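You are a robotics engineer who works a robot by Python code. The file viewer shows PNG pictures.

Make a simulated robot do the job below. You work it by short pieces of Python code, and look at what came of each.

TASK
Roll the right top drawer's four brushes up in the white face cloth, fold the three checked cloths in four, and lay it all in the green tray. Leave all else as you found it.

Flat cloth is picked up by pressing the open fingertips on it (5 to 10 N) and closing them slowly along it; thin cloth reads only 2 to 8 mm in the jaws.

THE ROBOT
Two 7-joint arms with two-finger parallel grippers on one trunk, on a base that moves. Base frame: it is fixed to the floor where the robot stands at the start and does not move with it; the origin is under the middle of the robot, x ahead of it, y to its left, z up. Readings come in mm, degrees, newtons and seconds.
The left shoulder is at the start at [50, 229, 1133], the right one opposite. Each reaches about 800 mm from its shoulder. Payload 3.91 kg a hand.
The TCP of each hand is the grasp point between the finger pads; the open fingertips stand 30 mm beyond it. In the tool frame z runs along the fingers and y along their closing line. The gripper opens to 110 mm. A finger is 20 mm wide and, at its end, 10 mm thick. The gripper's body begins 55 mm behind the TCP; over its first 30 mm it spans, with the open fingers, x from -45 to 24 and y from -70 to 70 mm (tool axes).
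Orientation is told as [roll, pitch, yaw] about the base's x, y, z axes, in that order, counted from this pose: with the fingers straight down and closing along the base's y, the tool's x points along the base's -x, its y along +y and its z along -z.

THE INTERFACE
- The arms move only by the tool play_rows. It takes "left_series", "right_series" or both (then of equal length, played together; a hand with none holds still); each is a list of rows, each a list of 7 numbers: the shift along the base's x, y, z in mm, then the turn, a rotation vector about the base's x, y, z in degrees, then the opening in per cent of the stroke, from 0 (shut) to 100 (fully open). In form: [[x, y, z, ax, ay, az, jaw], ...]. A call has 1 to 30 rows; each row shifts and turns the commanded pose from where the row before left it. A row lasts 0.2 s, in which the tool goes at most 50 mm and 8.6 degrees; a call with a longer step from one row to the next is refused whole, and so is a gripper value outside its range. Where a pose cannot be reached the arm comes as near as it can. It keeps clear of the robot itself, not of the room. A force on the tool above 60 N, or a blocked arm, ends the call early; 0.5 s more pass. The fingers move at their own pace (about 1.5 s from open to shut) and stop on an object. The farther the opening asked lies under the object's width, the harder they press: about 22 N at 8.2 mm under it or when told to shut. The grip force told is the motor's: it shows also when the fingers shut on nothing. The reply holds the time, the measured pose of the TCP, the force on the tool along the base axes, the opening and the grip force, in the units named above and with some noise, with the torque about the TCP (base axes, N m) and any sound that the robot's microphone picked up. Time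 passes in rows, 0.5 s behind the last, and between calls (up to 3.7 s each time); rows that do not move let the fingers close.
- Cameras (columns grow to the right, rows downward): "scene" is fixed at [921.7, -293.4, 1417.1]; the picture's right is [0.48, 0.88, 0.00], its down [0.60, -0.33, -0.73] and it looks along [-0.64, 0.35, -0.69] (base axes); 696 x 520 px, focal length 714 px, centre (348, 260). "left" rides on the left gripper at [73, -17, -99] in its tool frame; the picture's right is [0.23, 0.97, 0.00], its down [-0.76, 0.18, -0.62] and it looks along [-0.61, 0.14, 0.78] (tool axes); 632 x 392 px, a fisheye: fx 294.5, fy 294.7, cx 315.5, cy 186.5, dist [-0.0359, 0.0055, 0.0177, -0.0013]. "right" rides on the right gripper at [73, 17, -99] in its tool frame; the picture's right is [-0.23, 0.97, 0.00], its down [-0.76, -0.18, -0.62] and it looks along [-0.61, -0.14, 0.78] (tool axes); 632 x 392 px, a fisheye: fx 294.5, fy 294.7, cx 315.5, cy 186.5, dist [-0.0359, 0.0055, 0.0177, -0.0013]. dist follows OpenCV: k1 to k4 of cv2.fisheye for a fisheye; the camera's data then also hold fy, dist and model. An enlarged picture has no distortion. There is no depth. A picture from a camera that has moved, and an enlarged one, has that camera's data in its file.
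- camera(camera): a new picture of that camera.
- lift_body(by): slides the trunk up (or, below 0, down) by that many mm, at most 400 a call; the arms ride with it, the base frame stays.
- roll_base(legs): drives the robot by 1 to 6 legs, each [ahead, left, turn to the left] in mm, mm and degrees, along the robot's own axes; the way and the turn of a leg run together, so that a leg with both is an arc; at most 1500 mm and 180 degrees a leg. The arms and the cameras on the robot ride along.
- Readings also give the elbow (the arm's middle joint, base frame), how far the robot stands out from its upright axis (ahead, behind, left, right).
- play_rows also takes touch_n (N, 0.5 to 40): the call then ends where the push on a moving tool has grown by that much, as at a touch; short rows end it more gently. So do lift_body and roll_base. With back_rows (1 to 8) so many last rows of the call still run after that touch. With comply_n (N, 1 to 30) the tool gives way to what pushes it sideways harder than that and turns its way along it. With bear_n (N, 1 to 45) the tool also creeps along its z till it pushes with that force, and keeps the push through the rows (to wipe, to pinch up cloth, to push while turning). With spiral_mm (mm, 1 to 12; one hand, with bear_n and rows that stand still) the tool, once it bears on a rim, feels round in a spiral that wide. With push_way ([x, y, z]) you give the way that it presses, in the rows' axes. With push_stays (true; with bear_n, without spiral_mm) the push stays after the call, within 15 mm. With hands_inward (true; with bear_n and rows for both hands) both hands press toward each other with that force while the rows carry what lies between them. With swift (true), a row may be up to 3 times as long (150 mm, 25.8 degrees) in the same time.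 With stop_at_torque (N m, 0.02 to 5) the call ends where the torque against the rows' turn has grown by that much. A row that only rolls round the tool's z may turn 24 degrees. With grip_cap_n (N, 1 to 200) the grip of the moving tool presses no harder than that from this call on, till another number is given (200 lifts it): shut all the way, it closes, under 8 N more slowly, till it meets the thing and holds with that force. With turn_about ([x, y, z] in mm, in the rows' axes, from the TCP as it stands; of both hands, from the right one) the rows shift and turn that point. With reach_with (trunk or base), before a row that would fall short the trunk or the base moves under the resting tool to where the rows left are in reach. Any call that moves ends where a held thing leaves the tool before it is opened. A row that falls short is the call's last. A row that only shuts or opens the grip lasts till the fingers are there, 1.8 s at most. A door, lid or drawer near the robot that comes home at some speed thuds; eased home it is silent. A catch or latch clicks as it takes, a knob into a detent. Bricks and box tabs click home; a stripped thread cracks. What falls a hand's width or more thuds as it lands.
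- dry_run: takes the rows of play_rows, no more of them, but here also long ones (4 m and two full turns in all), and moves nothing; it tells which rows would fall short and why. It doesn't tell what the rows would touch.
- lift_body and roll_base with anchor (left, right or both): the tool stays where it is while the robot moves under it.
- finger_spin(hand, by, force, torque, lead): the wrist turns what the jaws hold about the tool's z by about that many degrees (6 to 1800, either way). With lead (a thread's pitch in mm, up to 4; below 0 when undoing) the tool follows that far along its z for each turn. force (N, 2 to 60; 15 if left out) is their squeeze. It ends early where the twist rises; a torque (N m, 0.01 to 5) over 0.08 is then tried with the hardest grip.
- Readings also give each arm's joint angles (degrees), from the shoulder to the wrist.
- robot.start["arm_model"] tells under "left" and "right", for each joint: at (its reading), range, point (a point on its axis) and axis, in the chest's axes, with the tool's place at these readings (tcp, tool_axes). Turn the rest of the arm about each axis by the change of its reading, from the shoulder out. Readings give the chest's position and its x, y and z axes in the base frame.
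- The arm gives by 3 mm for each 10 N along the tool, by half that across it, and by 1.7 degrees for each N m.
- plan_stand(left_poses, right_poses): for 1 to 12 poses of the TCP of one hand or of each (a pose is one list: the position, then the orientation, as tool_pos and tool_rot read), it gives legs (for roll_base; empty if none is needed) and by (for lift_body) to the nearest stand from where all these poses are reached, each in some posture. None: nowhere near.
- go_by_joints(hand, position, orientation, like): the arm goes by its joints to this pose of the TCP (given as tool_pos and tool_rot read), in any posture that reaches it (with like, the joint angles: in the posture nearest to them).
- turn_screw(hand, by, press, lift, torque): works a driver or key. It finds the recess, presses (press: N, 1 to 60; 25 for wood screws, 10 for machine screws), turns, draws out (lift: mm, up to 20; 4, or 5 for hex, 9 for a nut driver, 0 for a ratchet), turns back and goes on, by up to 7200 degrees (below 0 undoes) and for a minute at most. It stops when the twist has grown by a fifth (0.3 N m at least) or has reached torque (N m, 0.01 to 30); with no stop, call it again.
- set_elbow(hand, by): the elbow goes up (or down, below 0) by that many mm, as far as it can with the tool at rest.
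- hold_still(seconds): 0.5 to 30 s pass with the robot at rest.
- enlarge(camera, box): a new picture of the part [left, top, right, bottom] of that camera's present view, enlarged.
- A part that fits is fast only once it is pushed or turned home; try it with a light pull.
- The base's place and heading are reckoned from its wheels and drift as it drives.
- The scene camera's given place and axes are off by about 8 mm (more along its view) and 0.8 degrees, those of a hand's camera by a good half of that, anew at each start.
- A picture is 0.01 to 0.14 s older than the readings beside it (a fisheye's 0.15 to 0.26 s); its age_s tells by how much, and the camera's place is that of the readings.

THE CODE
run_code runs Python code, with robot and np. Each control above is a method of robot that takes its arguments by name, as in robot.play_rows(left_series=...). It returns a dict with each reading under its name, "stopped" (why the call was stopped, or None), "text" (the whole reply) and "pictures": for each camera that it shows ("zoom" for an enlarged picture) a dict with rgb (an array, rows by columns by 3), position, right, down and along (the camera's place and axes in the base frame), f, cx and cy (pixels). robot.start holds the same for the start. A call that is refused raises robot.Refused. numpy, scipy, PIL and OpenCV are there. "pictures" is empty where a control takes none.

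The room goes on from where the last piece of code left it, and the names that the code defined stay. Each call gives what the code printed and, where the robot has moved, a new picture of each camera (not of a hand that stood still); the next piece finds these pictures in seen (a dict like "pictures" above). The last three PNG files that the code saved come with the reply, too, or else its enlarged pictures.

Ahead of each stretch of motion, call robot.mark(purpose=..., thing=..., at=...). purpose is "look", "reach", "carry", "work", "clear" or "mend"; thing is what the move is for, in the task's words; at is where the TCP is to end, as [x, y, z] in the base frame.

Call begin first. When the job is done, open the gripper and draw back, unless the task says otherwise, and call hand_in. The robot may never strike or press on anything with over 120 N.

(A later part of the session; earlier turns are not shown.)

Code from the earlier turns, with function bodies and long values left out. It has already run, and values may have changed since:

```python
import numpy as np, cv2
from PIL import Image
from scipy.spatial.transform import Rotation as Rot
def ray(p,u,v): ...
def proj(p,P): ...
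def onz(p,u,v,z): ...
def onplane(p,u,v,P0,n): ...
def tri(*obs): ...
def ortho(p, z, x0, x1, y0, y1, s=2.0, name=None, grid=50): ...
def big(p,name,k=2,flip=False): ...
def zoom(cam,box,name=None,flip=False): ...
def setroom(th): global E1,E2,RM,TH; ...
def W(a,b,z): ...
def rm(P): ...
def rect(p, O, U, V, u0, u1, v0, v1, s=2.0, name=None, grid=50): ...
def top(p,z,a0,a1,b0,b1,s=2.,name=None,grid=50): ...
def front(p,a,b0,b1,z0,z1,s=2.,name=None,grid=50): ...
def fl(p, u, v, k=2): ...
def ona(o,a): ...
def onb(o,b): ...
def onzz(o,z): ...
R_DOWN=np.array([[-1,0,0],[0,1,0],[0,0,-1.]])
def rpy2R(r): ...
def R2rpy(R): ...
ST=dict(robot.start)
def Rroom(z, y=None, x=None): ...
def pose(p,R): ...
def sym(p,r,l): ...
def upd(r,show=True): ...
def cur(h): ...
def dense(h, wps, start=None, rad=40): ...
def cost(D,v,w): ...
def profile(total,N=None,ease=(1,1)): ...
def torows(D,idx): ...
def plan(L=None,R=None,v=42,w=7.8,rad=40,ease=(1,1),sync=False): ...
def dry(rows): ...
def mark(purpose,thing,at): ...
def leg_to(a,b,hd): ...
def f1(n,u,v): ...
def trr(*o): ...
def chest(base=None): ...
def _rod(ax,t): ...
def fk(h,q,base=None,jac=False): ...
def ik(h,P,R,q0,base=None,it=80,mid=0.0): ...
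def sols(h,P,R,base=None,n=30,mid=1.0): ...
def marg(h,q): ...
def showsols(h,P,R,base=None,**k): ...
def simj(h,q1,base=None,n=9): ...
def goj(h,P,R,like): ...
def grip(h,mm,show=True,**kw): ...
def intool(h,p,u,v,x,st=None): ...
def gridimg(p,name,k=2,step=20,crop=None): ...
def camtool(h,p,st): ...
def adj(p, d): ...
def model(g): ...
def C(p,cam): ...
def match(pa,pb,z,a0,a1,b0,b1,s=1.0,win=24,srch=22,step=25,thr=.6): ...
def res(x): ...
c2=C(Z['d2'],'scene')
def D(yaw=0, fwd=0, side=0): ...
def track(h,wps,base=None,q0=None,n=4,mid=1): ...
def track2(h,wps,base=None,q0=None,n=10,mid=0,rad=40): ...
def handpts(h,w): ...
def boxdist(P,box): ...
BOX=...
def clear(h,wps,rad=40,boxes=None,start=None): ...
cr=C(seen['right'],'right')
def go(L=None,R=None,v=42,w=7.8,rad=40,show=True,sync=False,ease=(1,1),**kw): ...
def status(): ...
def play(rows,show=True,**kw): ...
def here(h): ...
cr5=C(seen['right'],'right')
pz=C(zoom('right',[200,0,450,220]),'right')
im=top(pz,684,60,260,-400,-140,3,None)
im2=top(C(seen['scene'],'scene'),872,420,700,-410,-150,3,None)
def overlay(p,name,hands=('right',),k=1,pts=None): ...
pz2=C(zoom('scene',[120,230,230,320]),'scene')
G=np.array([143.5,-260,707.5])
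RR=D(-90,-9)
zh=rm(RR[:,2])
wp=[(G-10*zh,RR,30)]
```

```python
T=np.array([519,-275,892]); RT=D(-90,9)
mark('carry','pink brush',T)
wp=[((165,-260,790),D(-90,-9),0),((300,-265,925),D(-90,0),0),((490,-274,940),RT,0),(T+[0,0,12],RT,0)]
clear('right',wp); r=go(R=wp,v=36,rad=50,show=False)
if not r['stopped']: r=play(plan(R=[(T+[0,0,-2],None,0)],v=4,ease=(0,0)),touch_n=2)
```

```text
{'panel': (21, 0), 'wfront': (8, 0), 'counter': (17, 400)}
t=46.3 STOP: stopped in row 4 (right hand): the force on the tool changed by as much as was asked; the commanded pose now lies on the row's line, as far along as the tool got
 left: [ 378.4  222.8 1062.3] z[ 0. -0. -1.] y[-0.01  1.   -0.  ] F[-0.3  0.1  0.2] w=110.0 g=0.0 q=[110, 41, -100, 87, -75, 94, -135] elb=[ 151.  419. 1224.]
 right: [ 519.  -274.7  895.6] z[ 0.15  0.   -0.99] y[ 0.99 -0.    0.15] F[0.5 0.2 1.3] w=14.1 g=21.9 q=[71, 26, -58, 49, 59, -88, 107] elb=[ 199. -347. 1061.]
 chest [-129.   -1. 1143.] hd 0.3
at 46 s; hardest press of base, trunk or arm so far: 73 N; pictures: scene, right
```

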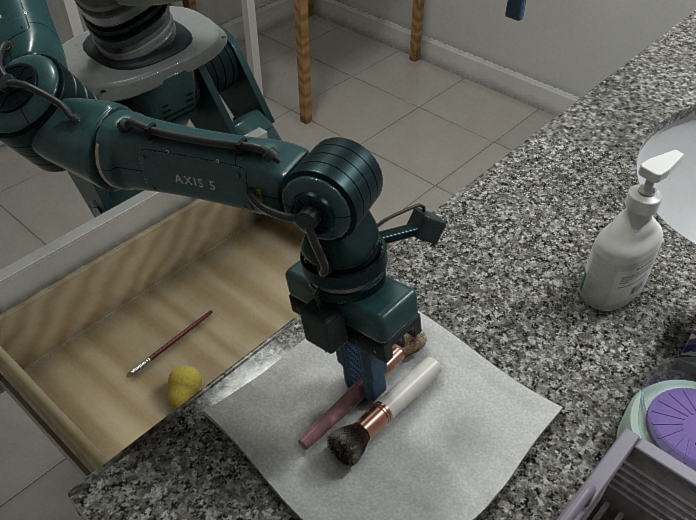

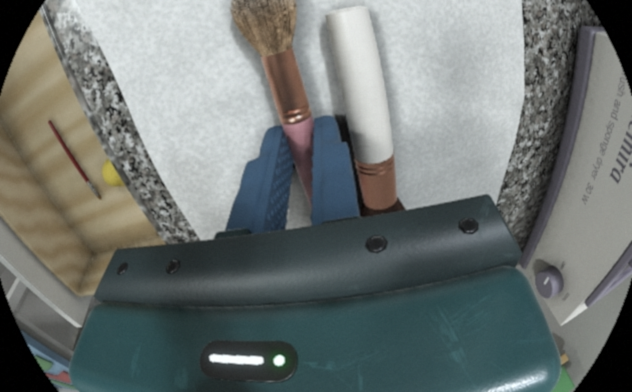

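```python
p0=here('right'); mark('clear','pink brush',p0+[-8,0,45])
r=play({'right_series':[[0,0,.5,0,0,0,21/1.1],[0,0,0,0,0,0,21/1.1]]},show=False)
G=np.array([197,-288,705]); RR=D(-87,0)
mark('reach','red brush',G)
wp=[(p0+[-8,0,50],None,21),((320,-280,925),RR,24),((205,-288,830),RR,24),(G+[0,0,28],RR,24)]
clear('right',wp); r=go(R=wp)
pz=C(zoom('right',[220,0,420,220]),'right'); im=top(pz,678,150,250,-380,-190,4,'t1')
```

```text
{'wfront': (53, 400), 'counter': (7, 0)}
t=50.3
 left: [ 378.6  222.8 1062.3] z[ 0. -0. -1.] y[-0.01  1.   -0.  ] F[-0.3  0.1  0.4] w=110.0 g=0.0 q=[110, 41, -100, 87, -75, 94, -135] elb=[ 151.  419. 1225.]
 right: [ 197.4 -288.3  732.5] z[-0. -0. -1.] y[ 1.    0.05 -0.  ] F[ 0.   0.  -0.1] w=24.1 g=0.1 q=[26, 63, -60, 116, 54, -76, 137] elb=[   2. -498. 1009.]
 chest [-129.   -1. 1144.] hd 0.3
at 50 s; hardest press of base, trunk or arm so far: 73 N; pictures: scene, right, t1.png
```

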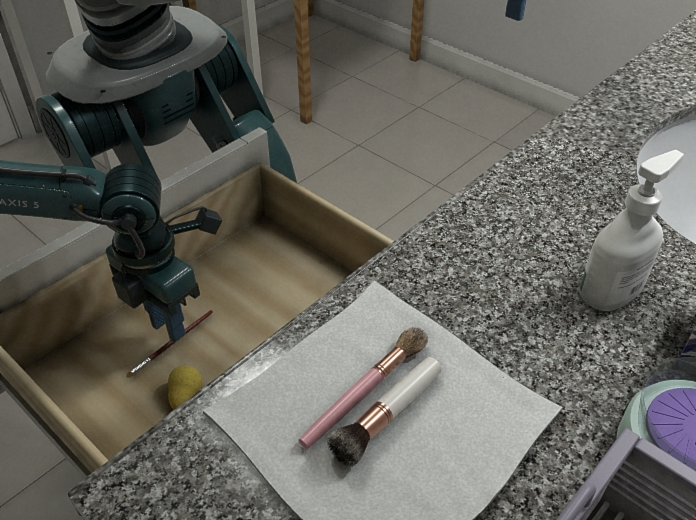

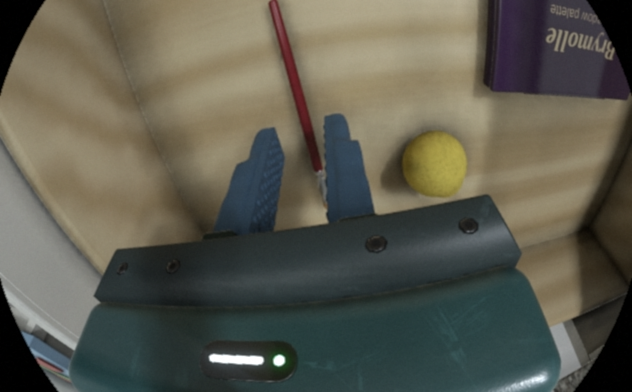

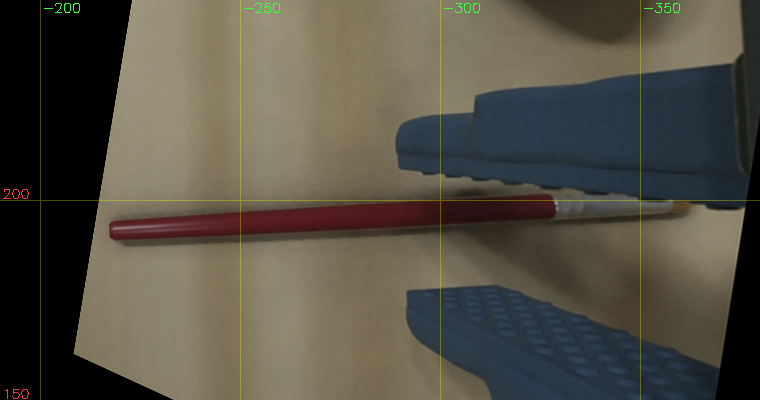

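```python
G=np.array([196.5,-290,704])
r=play(plan(R=[(G,RR,24)],v=5,ease=(0,0)),touch_n=2)
r=grip('right',0)
top(C(seen['scene'],'scene'),871,420,700,-410,-150,3,'t1');
```

```text
t=52.3 STOP: stopped in row 6 (right hand): the force on the tool changed by as much as was asked; the commanded pose now lies on the row's line, as far along as the tool got
 left: [ 378.6  222.8 1062.3] z[ 0. -0. -1.] y[-0.01  1.   -0.  ] F[-0.2  0.2  0.3] w=110.0 g=0.1 q=[110, 41, -100, 87, -75, 94, -135] elb=[ 151.  419. 1225.]
 right: [ 196.7 -289.   705.2] z[-0. -0. -1.] y[ 1.    0.05 -0.  ] F[-0.2 -0.3  0.5] w=24.1 g=0.0 q=[24, 61, -61, 112, 51, -73, 137] elb=[   1. -493.  997.]
 chest [-129.   -1. 1144.] hd 0.3
t=53.1
 left: [ 378.6  222.7 1062.3] z[ 0. -0. -1.] y[-0.01  1.   -0.  ] F[-0.2  0.1  0.4] w=110.0 g=0.0 q=[110, 41, -100, 87, -75, 94, -135] elb=[ 151.  419. 1225.]
 right: [ 196.6 -289.3  705.3] z[-0.  0. -1.] y[1.   0.05 0.  ] F[ 0.2 -0.2  0. ] w=5.8 g=22.1 q=[24, 61, -61, 112, 51, -72, 137] elb=[   1. -494.  998.]
 chest [-129.   -1. 1144.] hd 0.3
at 53 s; hardest press of base, trunk or arm so far: 73 N; pictures: scene, right, t1.png
```

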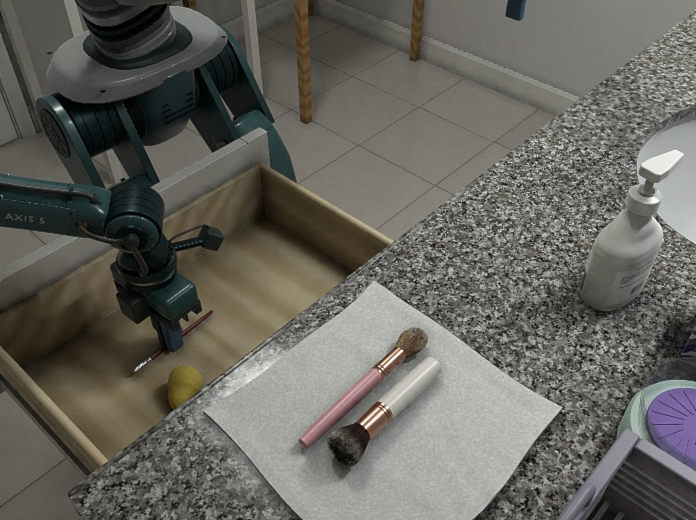

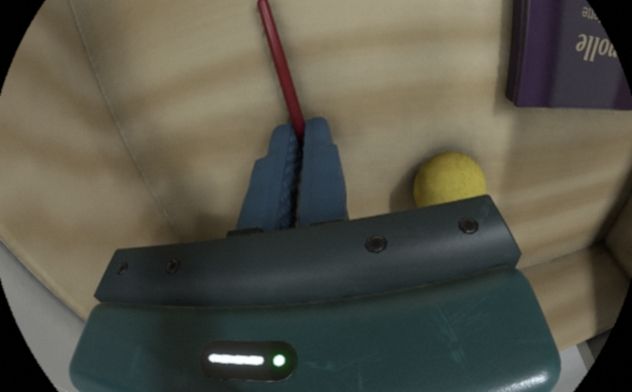

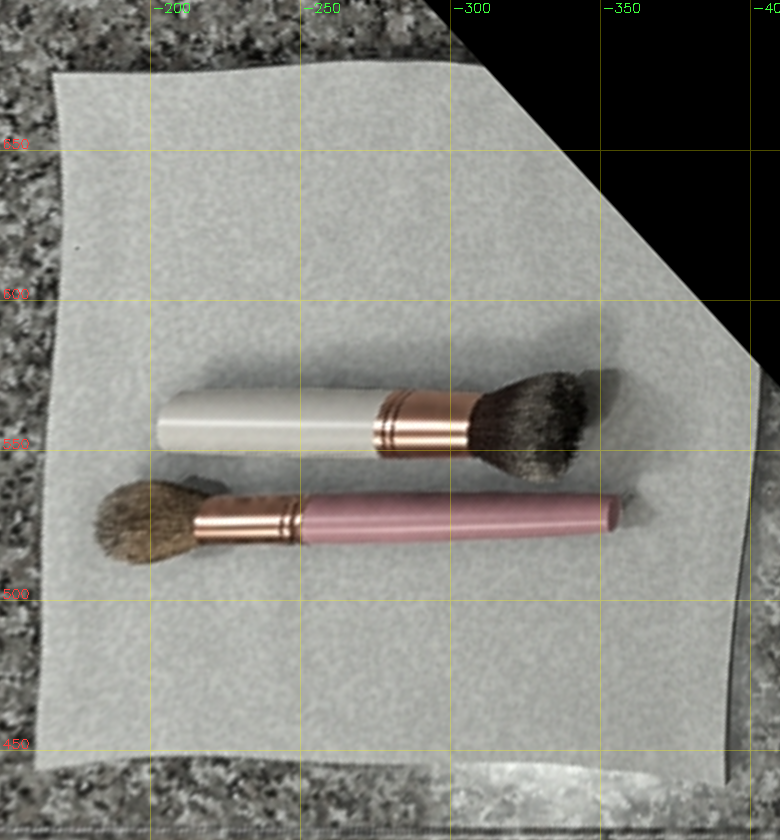

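```python
T=np.array([534.5,-280,917]); RT=D(-90,9)
mark('carry','red brush',T)
wp=[((205,-289,800),RR,0),((310,-285,930),D(-90,2),0),((505,-280,950),RT,0),(T,RT,0)]
clear('right',wp); r=go(R=wp,v=36,rad=50)
```

```text
{'wfront': (51, 4), 'counter': (30, 400)}
t=56.7
 left: [ 378.7  222.6 1062.4] z[ 0. -0. -1.] y[-0.01  1.   -0.  ] F[-0.1  0.1  0.3] w=110.0 g=0.0 q=[110, 41, -100, 87, -75, 94, -135] elb=[ 152.  420. 1225.]
 right: [ 535.2 -280.1  917.5] z[ 0.16  0.   -0.99] y[0.99 0.   0.16] F[ 0.1 -0.3 -0.2] w=5.8 g=21.8 q=[75, 22, -54, 40, 56, -88, 102] elb=[ 210. -328. 1078.]
 chest [-128.   -1. 1144.] hd 0.3
at 57 s; hardest press of base, trunk or arm so far: 73 N; pictures: scene, right
```

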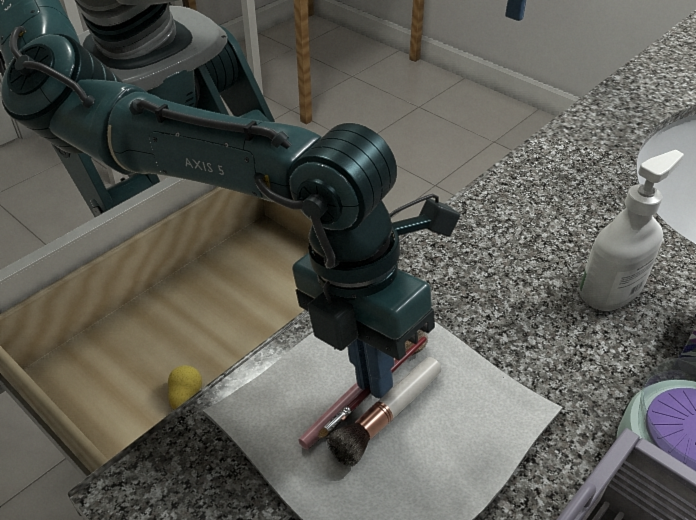

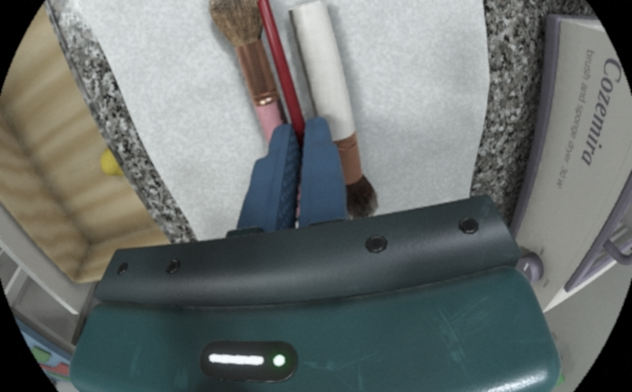

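```python
p0=here('right'); mark('clear','red brush',p0+[-8,0,30])
r=play({'right_series':[[0,0,0,0,0,0,14/1.1],[0,0,0,0,0,0,14/1.1]]},show=False)
def DT(yaw,tilt,fwd=0):  # yaw, then tilt about the closing line (fingers point away from the camera's side)
    return RM@(Rot.from_euler('y',-fwd,degrees=True)*Rot.from_euler('z',yaw,degrees=True)*Rot.from_euler('y',-tilt,degrees=True)).as_matrix()@R_DOWN
RG=DT(-8,20); zg=rm(RG[:,2]); BG=np.array([400,-100.5,675.5]); G=BG-30*zg+[0,0,3.4]
print(G); mark('reach','green brush',G)
wp=[(p0+[-15,0,35],None,16),((360,-190,930),DT(-50,12),24),((325,-100,820),RG,24),(G-35*zg,RG,24)]
clear('right',wp+[(G,RG,24)]); Q,E=track2('right',wp+[(G,RG,24)]); print(E.max(),Q[-1].round())
r=go(R=wp)
pz=C(zoom('right',[220,0,420,220]),'right'); im=top(pz,679,330,520,-170,-20,4,'t1')
```

```text
[389.8392512  -99.07199988 707.09077862]
{'wleft': (4, 444), 'counter': (7, 468)}
0.16778847265506175 [ 52.  22. -82.  78.  37. -69.  72.]
t=61.2
 left: [ 378.6  222.7 1062.4] z[ 0. -0. -1.] y[-0.01  1.   -0.  ] F[-0.3  0.2  0.4] w=110.0 g=0.1 q=[110, 41, -100, 87, -75, 94, -135] elb=[ 152.  420. 1225.]
 right: [377.6 -97.  739.8] z[ 0.34 -0.05 -0.94] y[ 0.14  0.99 -0.  ] F[ 0.3  0.1 -0.1] w=21.8 g=0.0 q=[55, 25, -84, 86, 39, -74, 75] elb=[ 163. -340.  982.]
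 chest [-128.   -1. 1145.] hd 0.3
at 61 s; hardest press of base, trunk or arm so far: 73 N; pictures: scene, right, t1.png
```

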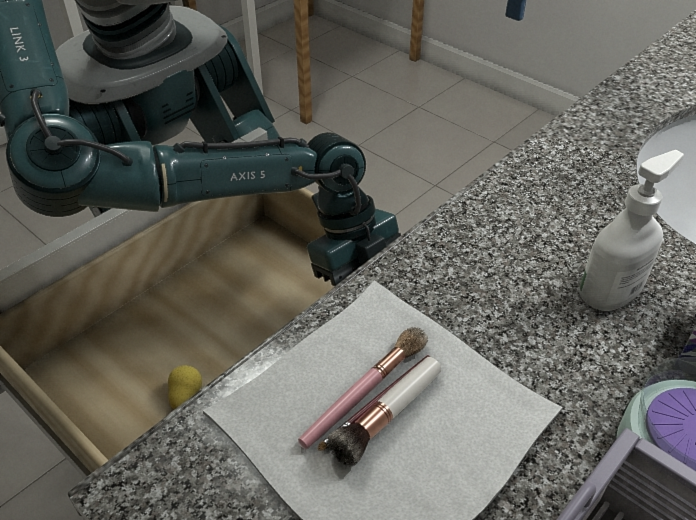

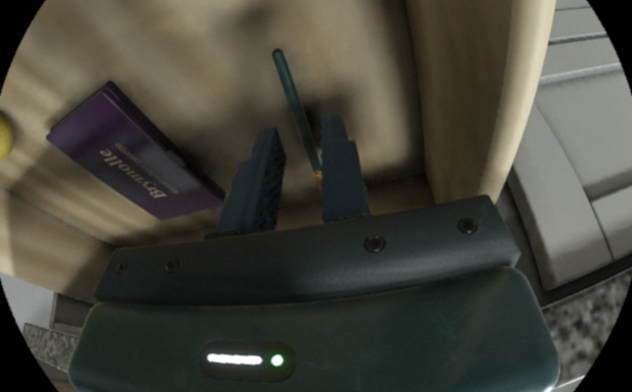

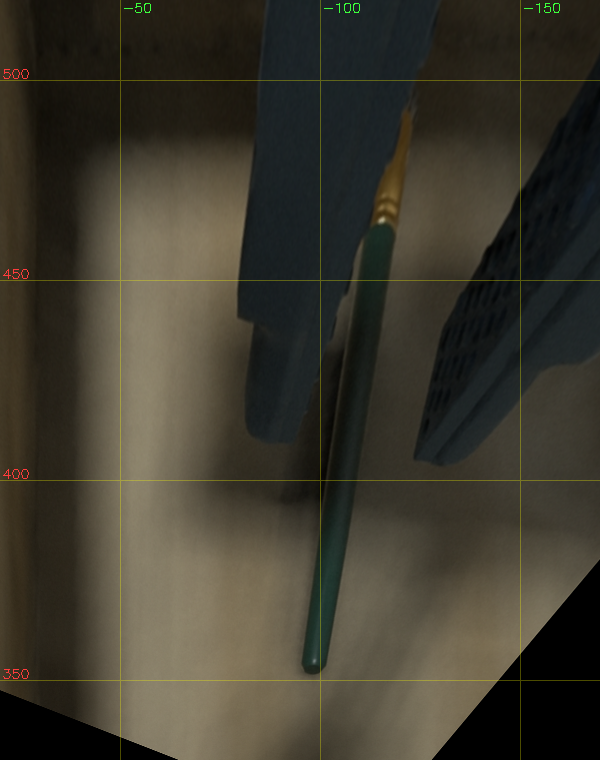

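```python
G2=G+[0,-5,0]
r=play(plan(R=[(G2-12*zg,RG,22)],v=14,ease=(1,0)),show=False)
r=play(plan(R=[(G2+4*zg,RG,22)],v=4,ease=(0,0)),touch_n=2)
r=grip('right',0)
```

```text
t=63.9 STOP: stopped in row 5 (right hand): the force on the tool changed by as much as was asked; the commanded pose now lies on the row's line, as far along as the tool got
 left: [ 378.5  222.7 1062.3] z[ 0. -0. -1.] y[-0.01  1.   -0.  ] F[-0.2  0.2  0.3] w=110.0 g=0.0 q=[110, 41, -100, 87, -75, 94, -135] elb=[ 152.  420. 1225.]
 right: [ 391.1 -103.8  706. ] z[ 0.34 -0.05 -0.94] y[0.14 0.99 0.  ] F[-0.1 -0.1  0.2] w=21.8 g=0.0 q=[53, 23, -84, 78, 39, -68, 72] elb=[ 159. -330.  970.]
 chest [-128.   -1. 1144.] hd 0.3
t=64.5
 left: [ 378.6  222.8 1062.3] z[ 0. -0. -1.] y[-0.01  1.   -0.  ] F[-0.1  0.1  0.4] w=110.0 g=0.1 q=[110, 41, -100, 87, -75, 94, -135] elb=[ 152.  420. 1225.]
 right: [ 391.1 -103.9  705.9] z[ 0.34 -0.05 -0.94] y[0.14 0.99 0.  ] F[ 0.2 -0.1 -0.2] w=6.6 g=22.1 q=[53, 23, -84, 78, 39, -68, 72] elb=[ 159. -330.  970.]
 chest [-128.   -1. 1145.] hd 0.3
at 64 s; hardest press of base, trunk or arm so far: 73 N; pictures: scene, right
```

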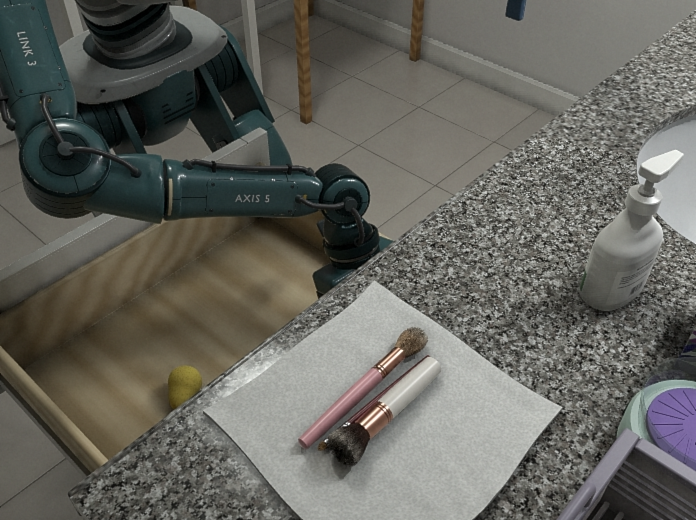

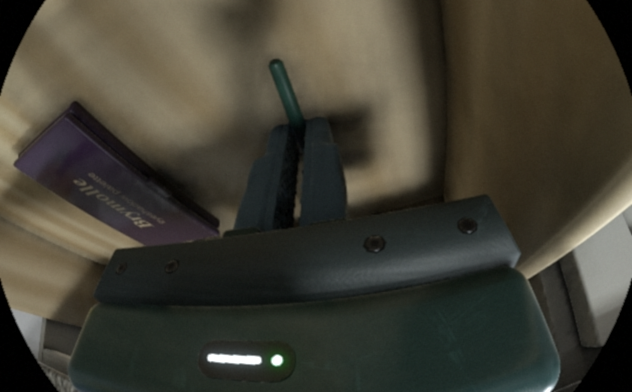

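```python
RT=DT(-90,20,9); T=np.array([538.5,-254,890.5])-30*rm(RT[:,2]); print(T)
mark('carry','green brush',T)
p0=here('right')
wp=[(p0+[-15,0,35],RG,0),((280,-115,790),DT(-15,20),0),((290,-160,935),DT(-55,20,3),0),((500,-240,955),RT,0),(T,RT,0)]
clear('right',wp,rad=45)
pos,rot,_=dense('right',wp,rad=45); tipb=(W(506,-121,679)-cur('right')[0])@cur('right')[1]
TP=rm(pos+rot.apply(tipb)); print('brush tip clearance',boxdist(TP,BOX['counter']).min().round())
r=go(R=wp,v=36,rad=45)
p=zoom('scene',[280,310,460,480],'o1')
```

```text
[ 534.08999063 -243.7393957   918.34370336]
{'wleft': (9, 4), 'counter': (7, 28)}
brush tip clearance 23.0
t=68.6
 left: [ 378.7  222.7 1062.3] z[ 0. -0. -1.] y[-0.01  1.   -0.  ] F[-0.2  0.2  0.4] w=110.0 g=0.0 q=[110, 41, -100, 87, -75, 94, -135] elb=[ 152.  420. 1225.]
 right: [ 534.1 -244.3  918.6] z[ 0.15 -0.35 -0.92] y[0.99 0.   0.16] F[0.1 0.2 0.4] w=6.5 g=22.4 q=[82, 15, -81, 40, 58, -89, 117] elb=[ 225. -287. 1106.]
 chest [-128.   -1. 1144.] hd 0.3
at 69 s; hardest press of base, trunk or arm so far: 73 N; pictures: scene, right, o1.png
```

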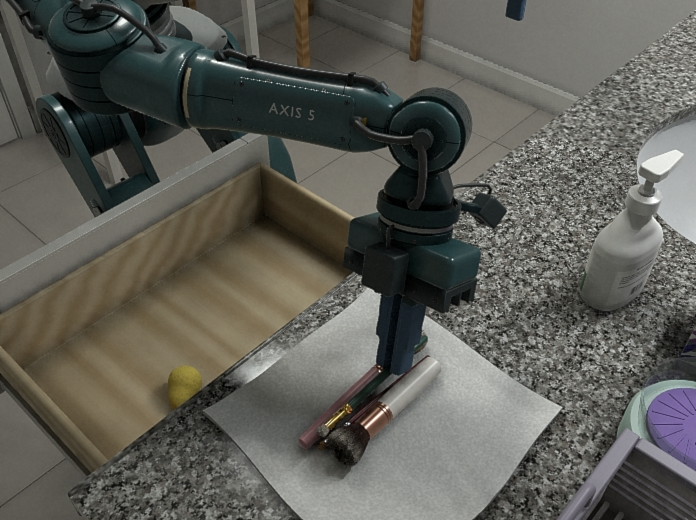

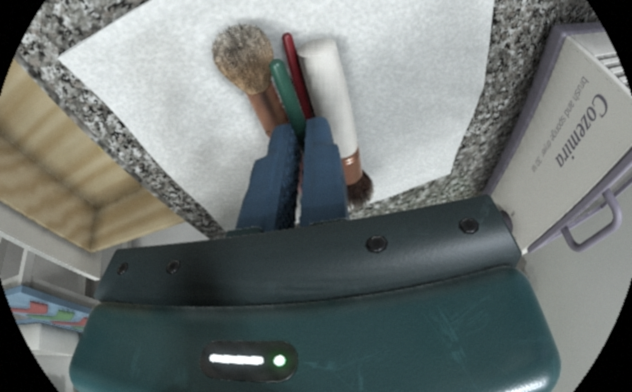

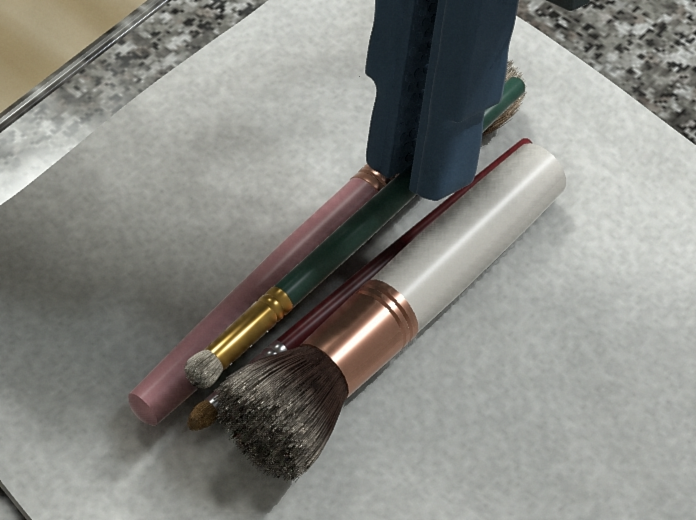

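```python
cr6=C(seen['right'],'right')
p0=here('right'); mark('clear','green brush',(450,-330,1000))
r=play({'right_series':[[0,0,0,0,0,0,15/1.1],[0,0,0,0,0,0,15/1.1]]},show=False)
r=go(R=[(p0+[-10,10,40],None,16),((450,-330,1000),D(-30,10),32)])
p=zoom('scene',[560,360,696,520],'o1')
```

```text
t=72.2
 left: [ 378.6  222.7 1062.3] z[ 0. -0. -1.] y[-0.01  1.   -0.  ] F[-0.2  0.1  0.4] w=110.0 g=0.1 q=[110, 41, -100, 87, -75, 94, -135] elb=[ 151.  419. 1225.]
 right: [ 449.3 -329.3 1000. ] z[ 0.18  0.01 -0.98] y[0.49 0.87 0.09] F[0.3 0.1 0.1] w=32.5 g=0.0 q=[84, 48, -72, 76, 78, -93, 57] elb=[ 144. -447. 1127.]
 chest [-128.   -1. 1143.] hd 0.3
at 72 s; hardest press of base, trunk or arm so far: 73 N; pictures: scene, right, o1.png
```

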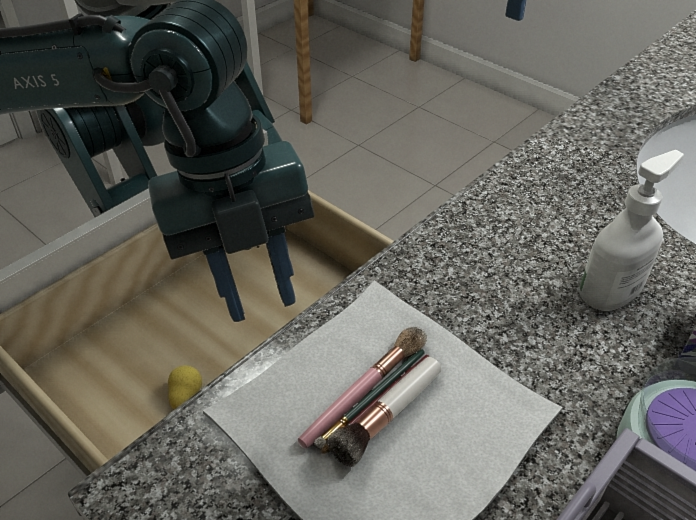

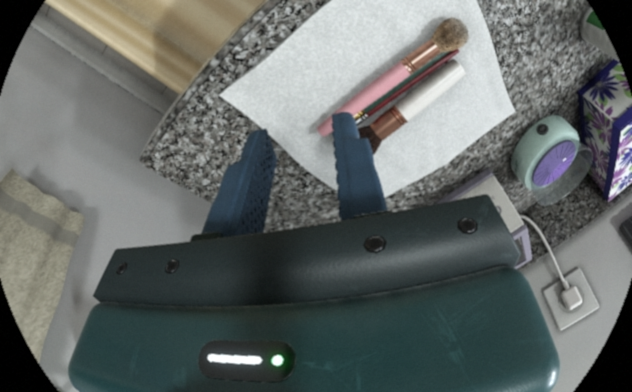

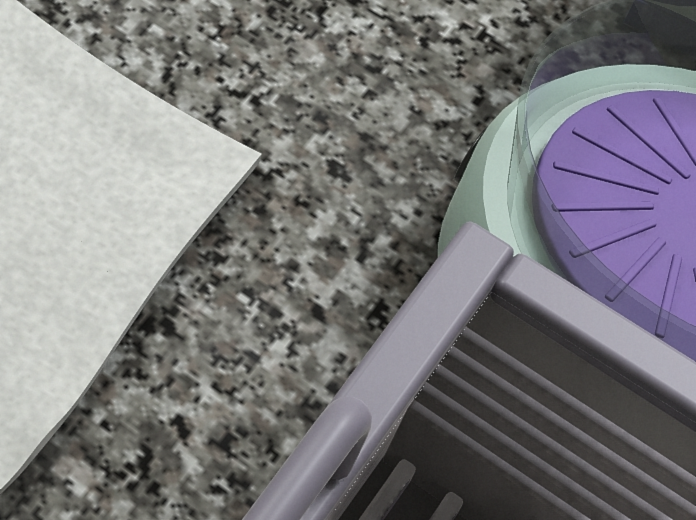

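```python
S7=dict(seen); cr7=C(seen['right'],'right'); cs7=C(seen['scene'],'scene')
print('dryer top corner',trr((C(p,'scene'),470,222),(cr6,571,25)))
print('dryer bottom corner',onzz((cr7,490,171),859), 'right top',trr((cr6,509,275),(cr6,509,275)) if 0 else '', ona((cr6,510,272),725), ona((cr6,488,195),728))
p=zoom('right',[0,200,160,392],'w1',True)
top(cr7,861,380,800,-560,0,2,'t1');
```

```text
dryer top corner (array([ 721.2, -198.3,  905. ]), [22.1, 22.1])
dryer bottom corner [ 748.5 -233.4  859. ] right top  [ 725.  -488.6  977.4] [ 728.  -460.   879.8]
at 72 s; hardest press of base, trunk or arm so far: 73 N; pictures: w1.png, t1.png
```

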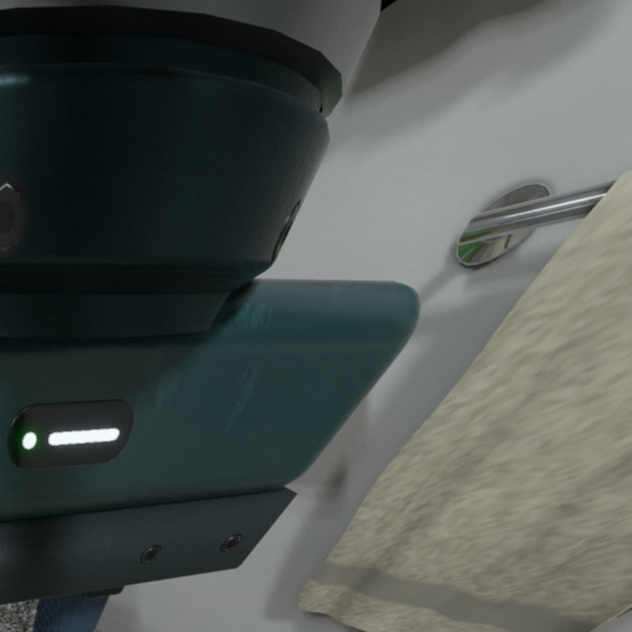

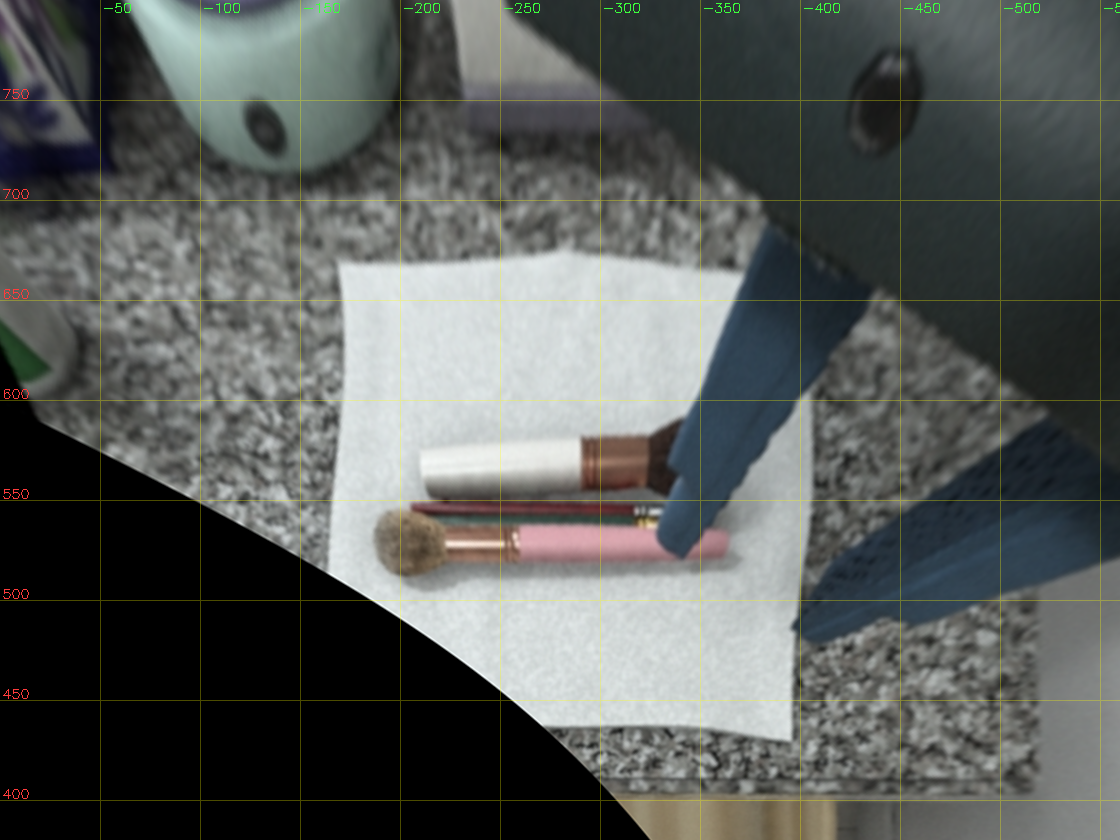

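```python
def tipat(P,R,d=30): return np.array(P,float)-d*rm(R[:,2])
for b,t0 in((-380,0),(-430,0),(-400,-20),(-400,-35),(-340,-30),(-400,15)):
    R1=D(0,t0); 
    wp=[((200,b,900),D(0,t0/2),0),(tipat((25,b,850),R1),R1,0),(tipat((25,b,785),R1),R1,0),(tipat((150,b,785),D(0,15)),D(0,15),0),(tipat((300,b,780),D(0,50)),D(0,50),0),(tipat((412,b,778),D(0,55)),D(0,55),0)]
    Q,E=track2('right',wp); print(b,t0,E.max().round(1),'j2max',Q[:,1].max().round(),'j4max',Q[:,3].max().round(),Q[20].round(),Q[30].round(),Q[-1].round())
```

```text
-380 0 45.8 j2max 120.0 j4max 143.0 [ 59. 120. -93. 143.  71. -61.  34.] [  57.  111. -103.  143.   58.  -56.   41.] [  65.   70. -106.  101.   -9.  -31.  103.]
-430 0 0.2 j2max 124.0 j4max 141.0 [ 61. 124. -94. 141.  77. -60.  20.] [  60.  117. -104.  136.   67.  -53.   26.] [  75.   73. -119.   96.  -18.  -23.  115.]
-400 -20 0.2 j2max 105.0 j4max 135.0 [ 60. 105. -87. 135.  87. -83.  31.] [ 56. 100. -93. 131.  81. -76.  33.] [  64.   72. -105.   99.  -10.  -28.  104.]
-400 -35 0.2 j2max 102.0 j4max 133.0 [ 60.  94. -86. 125.  95. -97.  32.] [ 56.  89. -91. 120.  90. -89.  31.] [  62.   72. -102.   99.  -10.  -28.  103.]
-340 -30 0.2 j2max 94.0 j4max 139.0 [ 59.  90. -86. 135.  93. -93.  46.] [ 55.  85. -90. 130.  86. -86.  45.] [ 53.  67. -92. 104.  -5. -38.  95.]
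-400 15 58.9 j2max 134.0 j4max 143.0 [  59.  134. -104.  143.   59.  -40.   26.] [  67.  126. -120.  143.   43.  -40.   35.] [  78.   70. -123.   99.  -15.  -29.  115.]
at 72 s; hardest press of base, trunk or arm so far: 73 N; pictures: none, as the robot has not moved
```

```python
b=-400; R1=D(0,-15)
wpA=[((200,b,905),D(0,-8),0),(tipat((32,b,855),R1),R1,0),(tipat((28,b,788),R1),R1,0)]
wpB=[(tipat((70,b,788),D(0,-5)),D(0,-5),0),(tipat((170,b,786),D(0,20)),D(0,20),0),(tipat((310,b,782),D(0,50)),D(0,50),0),(tipat((390,b,780),D(0,52)),D(0,52),0)]
clear('right',wpA,rad=25); clear('right',wpA+wpB+[(tipat((412,b,780),D(0,52)),D(0,52),0)],rad=25,boxes={'counter':BOX['counter']})
d=dry(plan(R=wpA+wpB+[((450,-330,1000),D(-30,10),32),((555,-300,900),D(-90,25),42),((370,-244,740),D(90,60),42)],rad=25))
if 'every row' in d['text']:
    mark('reach','right top drawer',wpA[-1][0]); r=go(R=wpA,rad=25)
```

```text
{'panel': (10, 288), 'wfront': (40, 300)}
{'counter': (16, 800)}
62 rows: right hand would fall short: row 18, 19, 20, 21 (row 18: the arm would meet the robot's body; short by 13.0 mm and 10.0 degrees; another posture of the arm reaches the last pose; with reach_with the robot looks for a place from which the rows are in reach)
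at 72 s; hardest press of base, trunk or arm so far: 73 N; pictures: scene
```

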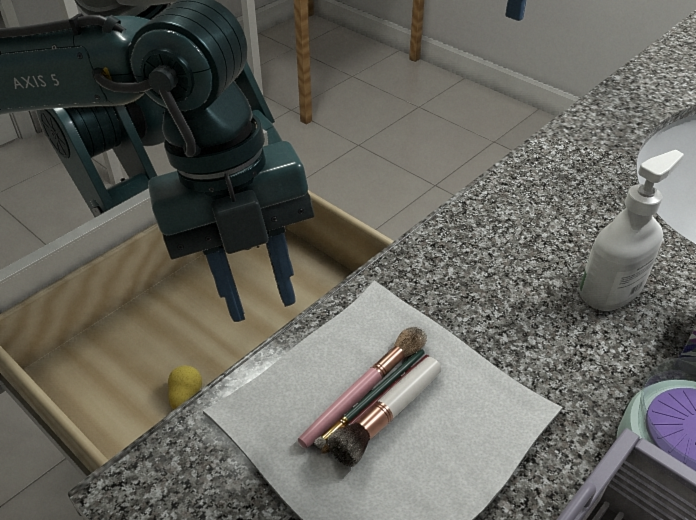

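```python
d=dry(plan(R=wpA+wpB,rad=25))
if 'every row' in d['text']:
    mark('reach','right top drawer',wpA[-1][0]); r=go(R=wpA,rad=25)
    if not r['stopped']:
        E_=tipat((420,b,780),D(0,52)); mark('work','right top drawer',E_)
        r=go(R=wpB,v=24,w=5,rad=40)
        if not r['stopped']: r=play(plan(R=[(E_,None,0)],v=5,ease=(0,0)),touch_n=9)
```

```text
24 rows: every row is in reach
t=75.5
 left: [ 378.6  222.8 1062.3] z[ 0. -0. -1.] y[-0.01  1.   -0.  ] F[-0.2  0.2  0.4] w=110.0 g=0.1 q=[110, 41, -100, 87, -75, 94, -135] elb=[ 152.  419. 1225.]
 right: [  35.5 -399.7  816.6] z[-0.26 -0.01 -0.97] y[-0.    1.   -0.01] F[-0.1  0.   0.2] w=0.0 g=16.9 q=[57, 103, -97, 134, 75, -69, 34] elb=[-120. -537. 1170.]
 chest [-129.   -1. 1144.] hd 0.3
t=79.6
 left: [ 378.6  222.7 1062.3] z[ 0. -0. -1.] y[-0.01  1.   -0.  ] F[0.1 0.2 0.4] w=110.0 g=0.1 q=[110, 41, -100, 87, -75, 94, -135] elb=[ 152.  419. 1225.]
 right: [ 366.4 -399.5  798.9] z[ 0.79  0.   -0.62] y[-0.  1.  0.] F[-1.1 -0.6 -1.2] w=0.0 g=17.4 q=[66, 75, -106, 103, -4, -28, 98] elb=[  13. -523. 1099.]
 chest [-129.   -1. 1144.] hd 0.3
t=81.5 STOP: stopped in row 6 (right hand): the force on the tool changed by as much as was asked; the commanded pose now lies on the row's line, as far along as the tool got
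 left: [ 378.5  222.7 1062.4] z[ 0. -0. -1.] y[-0.01  1.   -0.  ] F[ 0.1 -0.1  0.4] w=110.0 g=0.0 q=[110, 41, -100, 87, -75, 94, -135] elb=[ 152.  419. 1225.]
 right: [ 388.8 -400.4  798.2] z[ 0.79 -0.   -0.62] y[0. 1. 0.] F[-2.5 -1.1  0.7] w=0.0 g=17.4 q=[67, 72, -106, 99, 0, -27, 95] elb=[  28. -518. 1094.]
 chest [-129.   -1. 1144.] hd 0.3
 | heard: click
at 81 s; hardest press of base, trunk or arm so far: 73 N; pictures: scene, right
```

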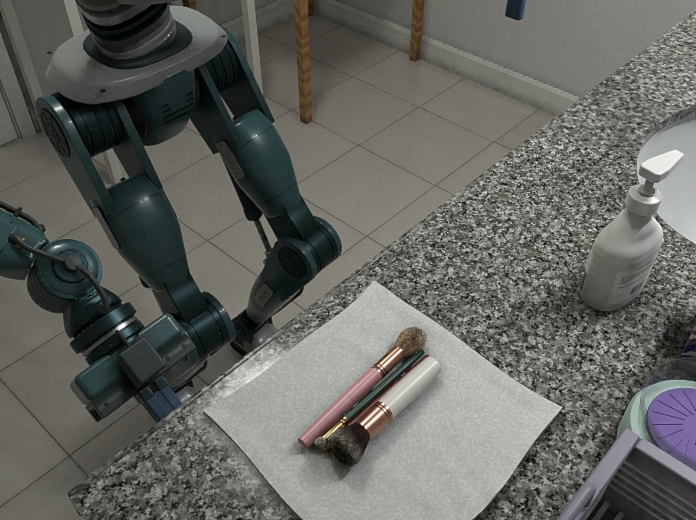

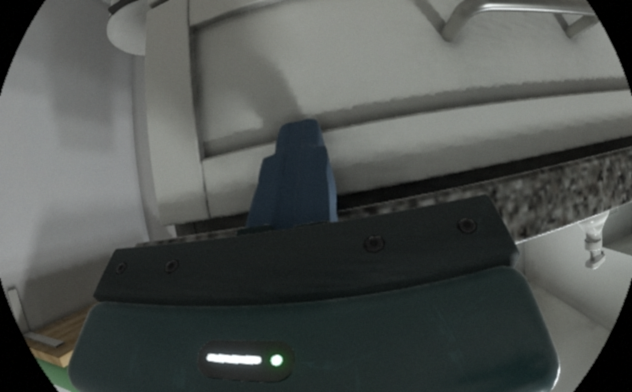

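```python
p=zoom('right',[0,192,200,392],'w1',True)
p=zoom('right',[0,0,200,200],'w2',True)
p=zoom('left',[500,80,632,392],'w3',True)
```

```text
at 81 s; hardest press of base, trunk or arm so far: 73 N; pictures: w1.png, w2.png, w3.png
```

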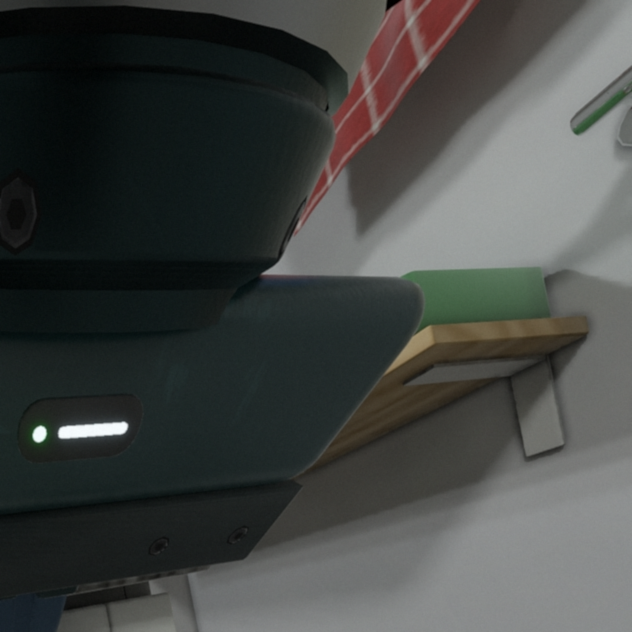

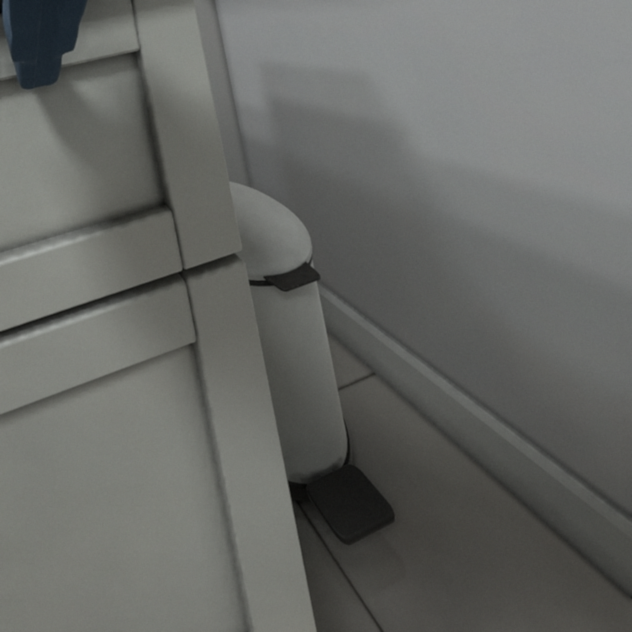

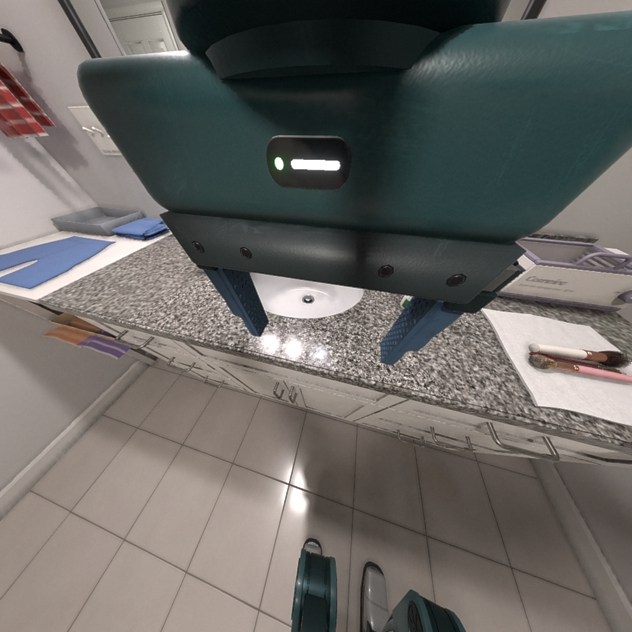

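```python
for ba,bz in((60,1143),(60,1260),(130,1143),(130,1200),(130,1280)):
    B=(ba,-275,0,bz); print('base',B)
    for h,yaw,b1,b2,q0 in(('right',90,-362,-335,[70,50,-90,100,70,-80,-20]),('left',-90,-188,-215,[110,41,-100,87,-76,94,-45])):
        q,e=ik(h,W(462,b1,892),D(yaw),q0,B)
        wp=[((462,b1,892),D(yaw),30),((520,b1,960),D(yaw,-20),0),((585,b1,895),D(yaw,-40),0),((510,b2,890),D(yaw,40),0),((540,b2,895),D(yaw,-55),0)]
        Q,E=track2(h,wp,B,q0=q); print('  ',h,E.max().round(1),Q[10].round(),Q[30].round(),Q[40].round(),Q[50].round())
```

```text
base (60, -275, 0, 1143)
   right 42.5 [ 77.  32. -86. 110.  78. -91. -13.] [  82.   -3.  -99.   22.  113. -114.  -62.] [  94.   24. -116.  117.   41.  -75.   18.] [  78.  -14. -113.    3.  129. -114.  -67.]
   left 260.5 [  96.   30. -109.  110.  -90.   73. -171.] [  78.   -5.  -78.   17.  -86.  114. -171.] [ 115.   10. -137.  117. -133.   58. -143.] [  73.   -3.  -71.   20.  -78.  114. -171.]
base (60, -275, 0, 1260)
   right 41.0 [ 66.  30. -93. 101.  66. -79. -16.] [  70.   -4.  -88.   18.   96. -107.  -66.] [  67.   25. -107.  105.   20.  -74.   11.] [  68.  -13.  -93.    3.  104. -114.  -71.]
   left 283.0 [  98.   16. -135.  101.  -90.   47. -171.] [  69.   -6.  -82.   14.  -89.  107. -171.] [  98.    2. -146.  105. -147.   57. -131.] [  65.   -5.  -78.   18.  -84.  114. -171.]
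base (130, -275, 0, 1143)
   right 2.2 [ 75.  34. -87. 124.  76. -93.  -1.] [  75.   15.  -83.   64.  107. -113.  -37.] [  77.   28. -102.  130.   31.  -94.   15.] [  78.    9.  -96.   55.  125. -114.  -39.]
   left 167.7 [ 106.   28. -119.  124.  -90.   65. -171.] [  68.   13.  -69.   61.  -82.  114. -171.] [ 106.   15. -128.  130. -138.   76. -141.] [  66.    6.  -69.   48.  -73.  114. -171.]
base (130, -275, 0, 1200)
   right 1.2 [ 69.  34. -92. 121.  68. -87.  -2.] [  71.   13.  -86.   58.  103. -108.  -42.] [  70.   27. -106.  124.   22.  -90.   16.] [  70.    6.  -93.   46.  116. -114.  -45.]
   left 191.6 [ 111.   16. -137.  121.  -92.   45. -171.] [  64.   12.  -71.   58.  -88.  114. -171.] [ 104.    6. -139.  124. -144.   70. -130.] [  62.    3.  -71.   40.  -80.  114. -171.]
base (130, -275, 0, 1280)
   right 0.1 [ 61.  32. -97. 112.  58. -79.  -5.] [  65.    7.  -89.   44.   98. -103.  -52.] [  61.   26. -111.  113.   11.  -83.   17.] [  63.   -7.  -95.   18.  107. -113.  -62.]
   left 243.2 [  92.   19. -133.  112. -107.   50. -171.] [  62.    7.  -80.   45.  -90.  106. -171.] [  92.    2. -145.  114. -153.   69. -125.] [  60.   -6.  -78.   20.  -88.  114. -171.]
at 81 s; hardest press of base, trunk or arm so far: 73 N; pictures: none, as the robot has not moved
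```

```python
for ba,bb,bz in((130,-275,1200),(160,-275,1200),(160,-230,1230),(160,-230,1143)):
    B=(ba,bb,0,bz); print('base',B)
    for h,yaw,b1,q0 in(('right',90,-365,[70,50,-90,100,70,-80,-20]),('left',90,-185,[110,41,-100,87,-76,94,-45])):
        q,e=ik(h,W(462,b1,892),D(yaw),q0,B)
        wp=[((462,b1,892),D(yaw),30),((520,b1,960),D(yaw,-20),0),((570,b1,895),D(yaw,-40),0)]
        if h=='right': wp+=[((510,-275,890),D(yaw,45),0),((540,-275,895),D(yaw,-62),0)]
        Q,E=track2(h,wp,B,q0=q); print('  ',h,E.max().round(1),*Q[10::10].round())
```

```text
base (130, -275, 0, 1200)
   right 53.0 [ 69.  34. -92. 121.  68. -87.  -3.] [ 75.  29. -84.  97.  95. -98. -21.] [  71.   15.  -86.   62.  104. -108.  -40.] [  72.   14. -110.  118.   20.  -95.   23.] [  69.  -15.  -99.   13.  120. -114.  -56.]
   left 0.0 [  90.   30. -114.  121. -103.   70.    3.] [  91.   27. -106.   97.  -72.   83.  -24.] [  80.   13. -106.   58.  -61.   99.  -47.]
base (160, -275, 0, 1200)
   right 6.3 [ 68.  35. -93. 126.  66. -88.   2.] [ 73.  31. -84. 104.  95. -97. -16.] [  69.   19.  -85.   72.  105. -106.  -34.] [  71.   13. -112.  122.   19. -100.   26.] [  69.   -4.  -97.   39.  125. -114.  -42.]
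   left 0.0 [  90.   30. -115.  126. -106.   70.    9.] [  92.   29. -106.  104.  -73.   81.  -19.] [  81.   17. -106.   69.  -60.   95.  -41.]
base (160, -230, 0, 1230)
   right 3.3 [ 65.  44. -95. 127.  61. -83.  -4.] [ 72.  38. -87. 106.  92. -93. -22.] [  68.   24.  -89.   73.  103. -103.  -40.] [  64.   23. -113.  124.    9.  -96.   22.] [  66.    2.  -97.   41.  120. -114.  -46.]
   left 0.0 [  86.   20. -116.  119. -108.   68.   13.] [  87.   21. -106.   98.  -75.   78.  -17.] [  76.    9. -105.   59.  -62.   94.  -42.]
base (160, -230, 0, 1143)
   right 3.1 [ 74.  45. -88. 134.  76. -91.  -2.] [  80.   39.  -81.  109.  102. -101.  -18.] [  75.   27.  -84.   81.  110. -110.  -32.] [  77.   22. -107.  134.   24. -102.   23.] [  76.    9.  -97.   58.  132. -114.  -35.]
   left 0.1 [  97.   22. -109.  125.  -94.   73.   12.] [  96.   23. -101.  101.  -66.   85.  -15.] [  85.   13. -102.   69.  -57.   99.  -35.]
at 81 s; hardest press of base, trunk or arm so far: 73 N; pictures: none, as the robot has not moved
```

```python
p0=here('right')
wpR=[(p0+[-50,10,25],None,0),((270,-280,880),D(40,22),20),((186,-128,925),D(90,0),32)]
wpL=[((186,54,925),D(90,0),32)]
clear('right',wpR,boxes={'counter':BOX['counter']}); clear('left',wpL,boxes={'counter':BOX['counter'],'soap':BOX['soap']})
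for h,wp in(('right',wpR),('left',wpL)):
    Q,E=track2(h,wp); print(h,E.max().round(1),Q[-1].round())
robot.mark(purpose='reach',thing='white face cloth, near corners',at=[float(x) for x in W(462,-365,892)])
r=go(L=wpL,R=wpR)
```

```text
{'counter': (16, 0)}
{}
right 0.0 [  98.   42. -104.  132.   88.  -79.   -0.]
left 0.0 [ 105.   24. -110.  125.  -87.   71.    7.]
t=85.5
 left: [185.9  54.2 924.5] z[-0. -0. -1.] y[-1.  0.  0.] F[0.1 0.2 0.6] w=33.5 g=0.0 q=[104, 24, -109, 125, -87, 72, 7] elb=[ 203.  340. 1207.]
 right: [ 186.4 -127.6  925.2] z[-0.01 -0.   -1.  ] y[-1.    0.    0.01] F[-0.  -0.1  0. ] w=32.8 g=0.1 q=[97, 42, -104, 132, 88, -80, 0] elb=[ 166. -422. 1169.]
 chest [-128.   -2. 1144.] hd 0.3
at 86 s; hardest press of base, trunk or arm so far: 73 N; pictures: scene, right, left
```

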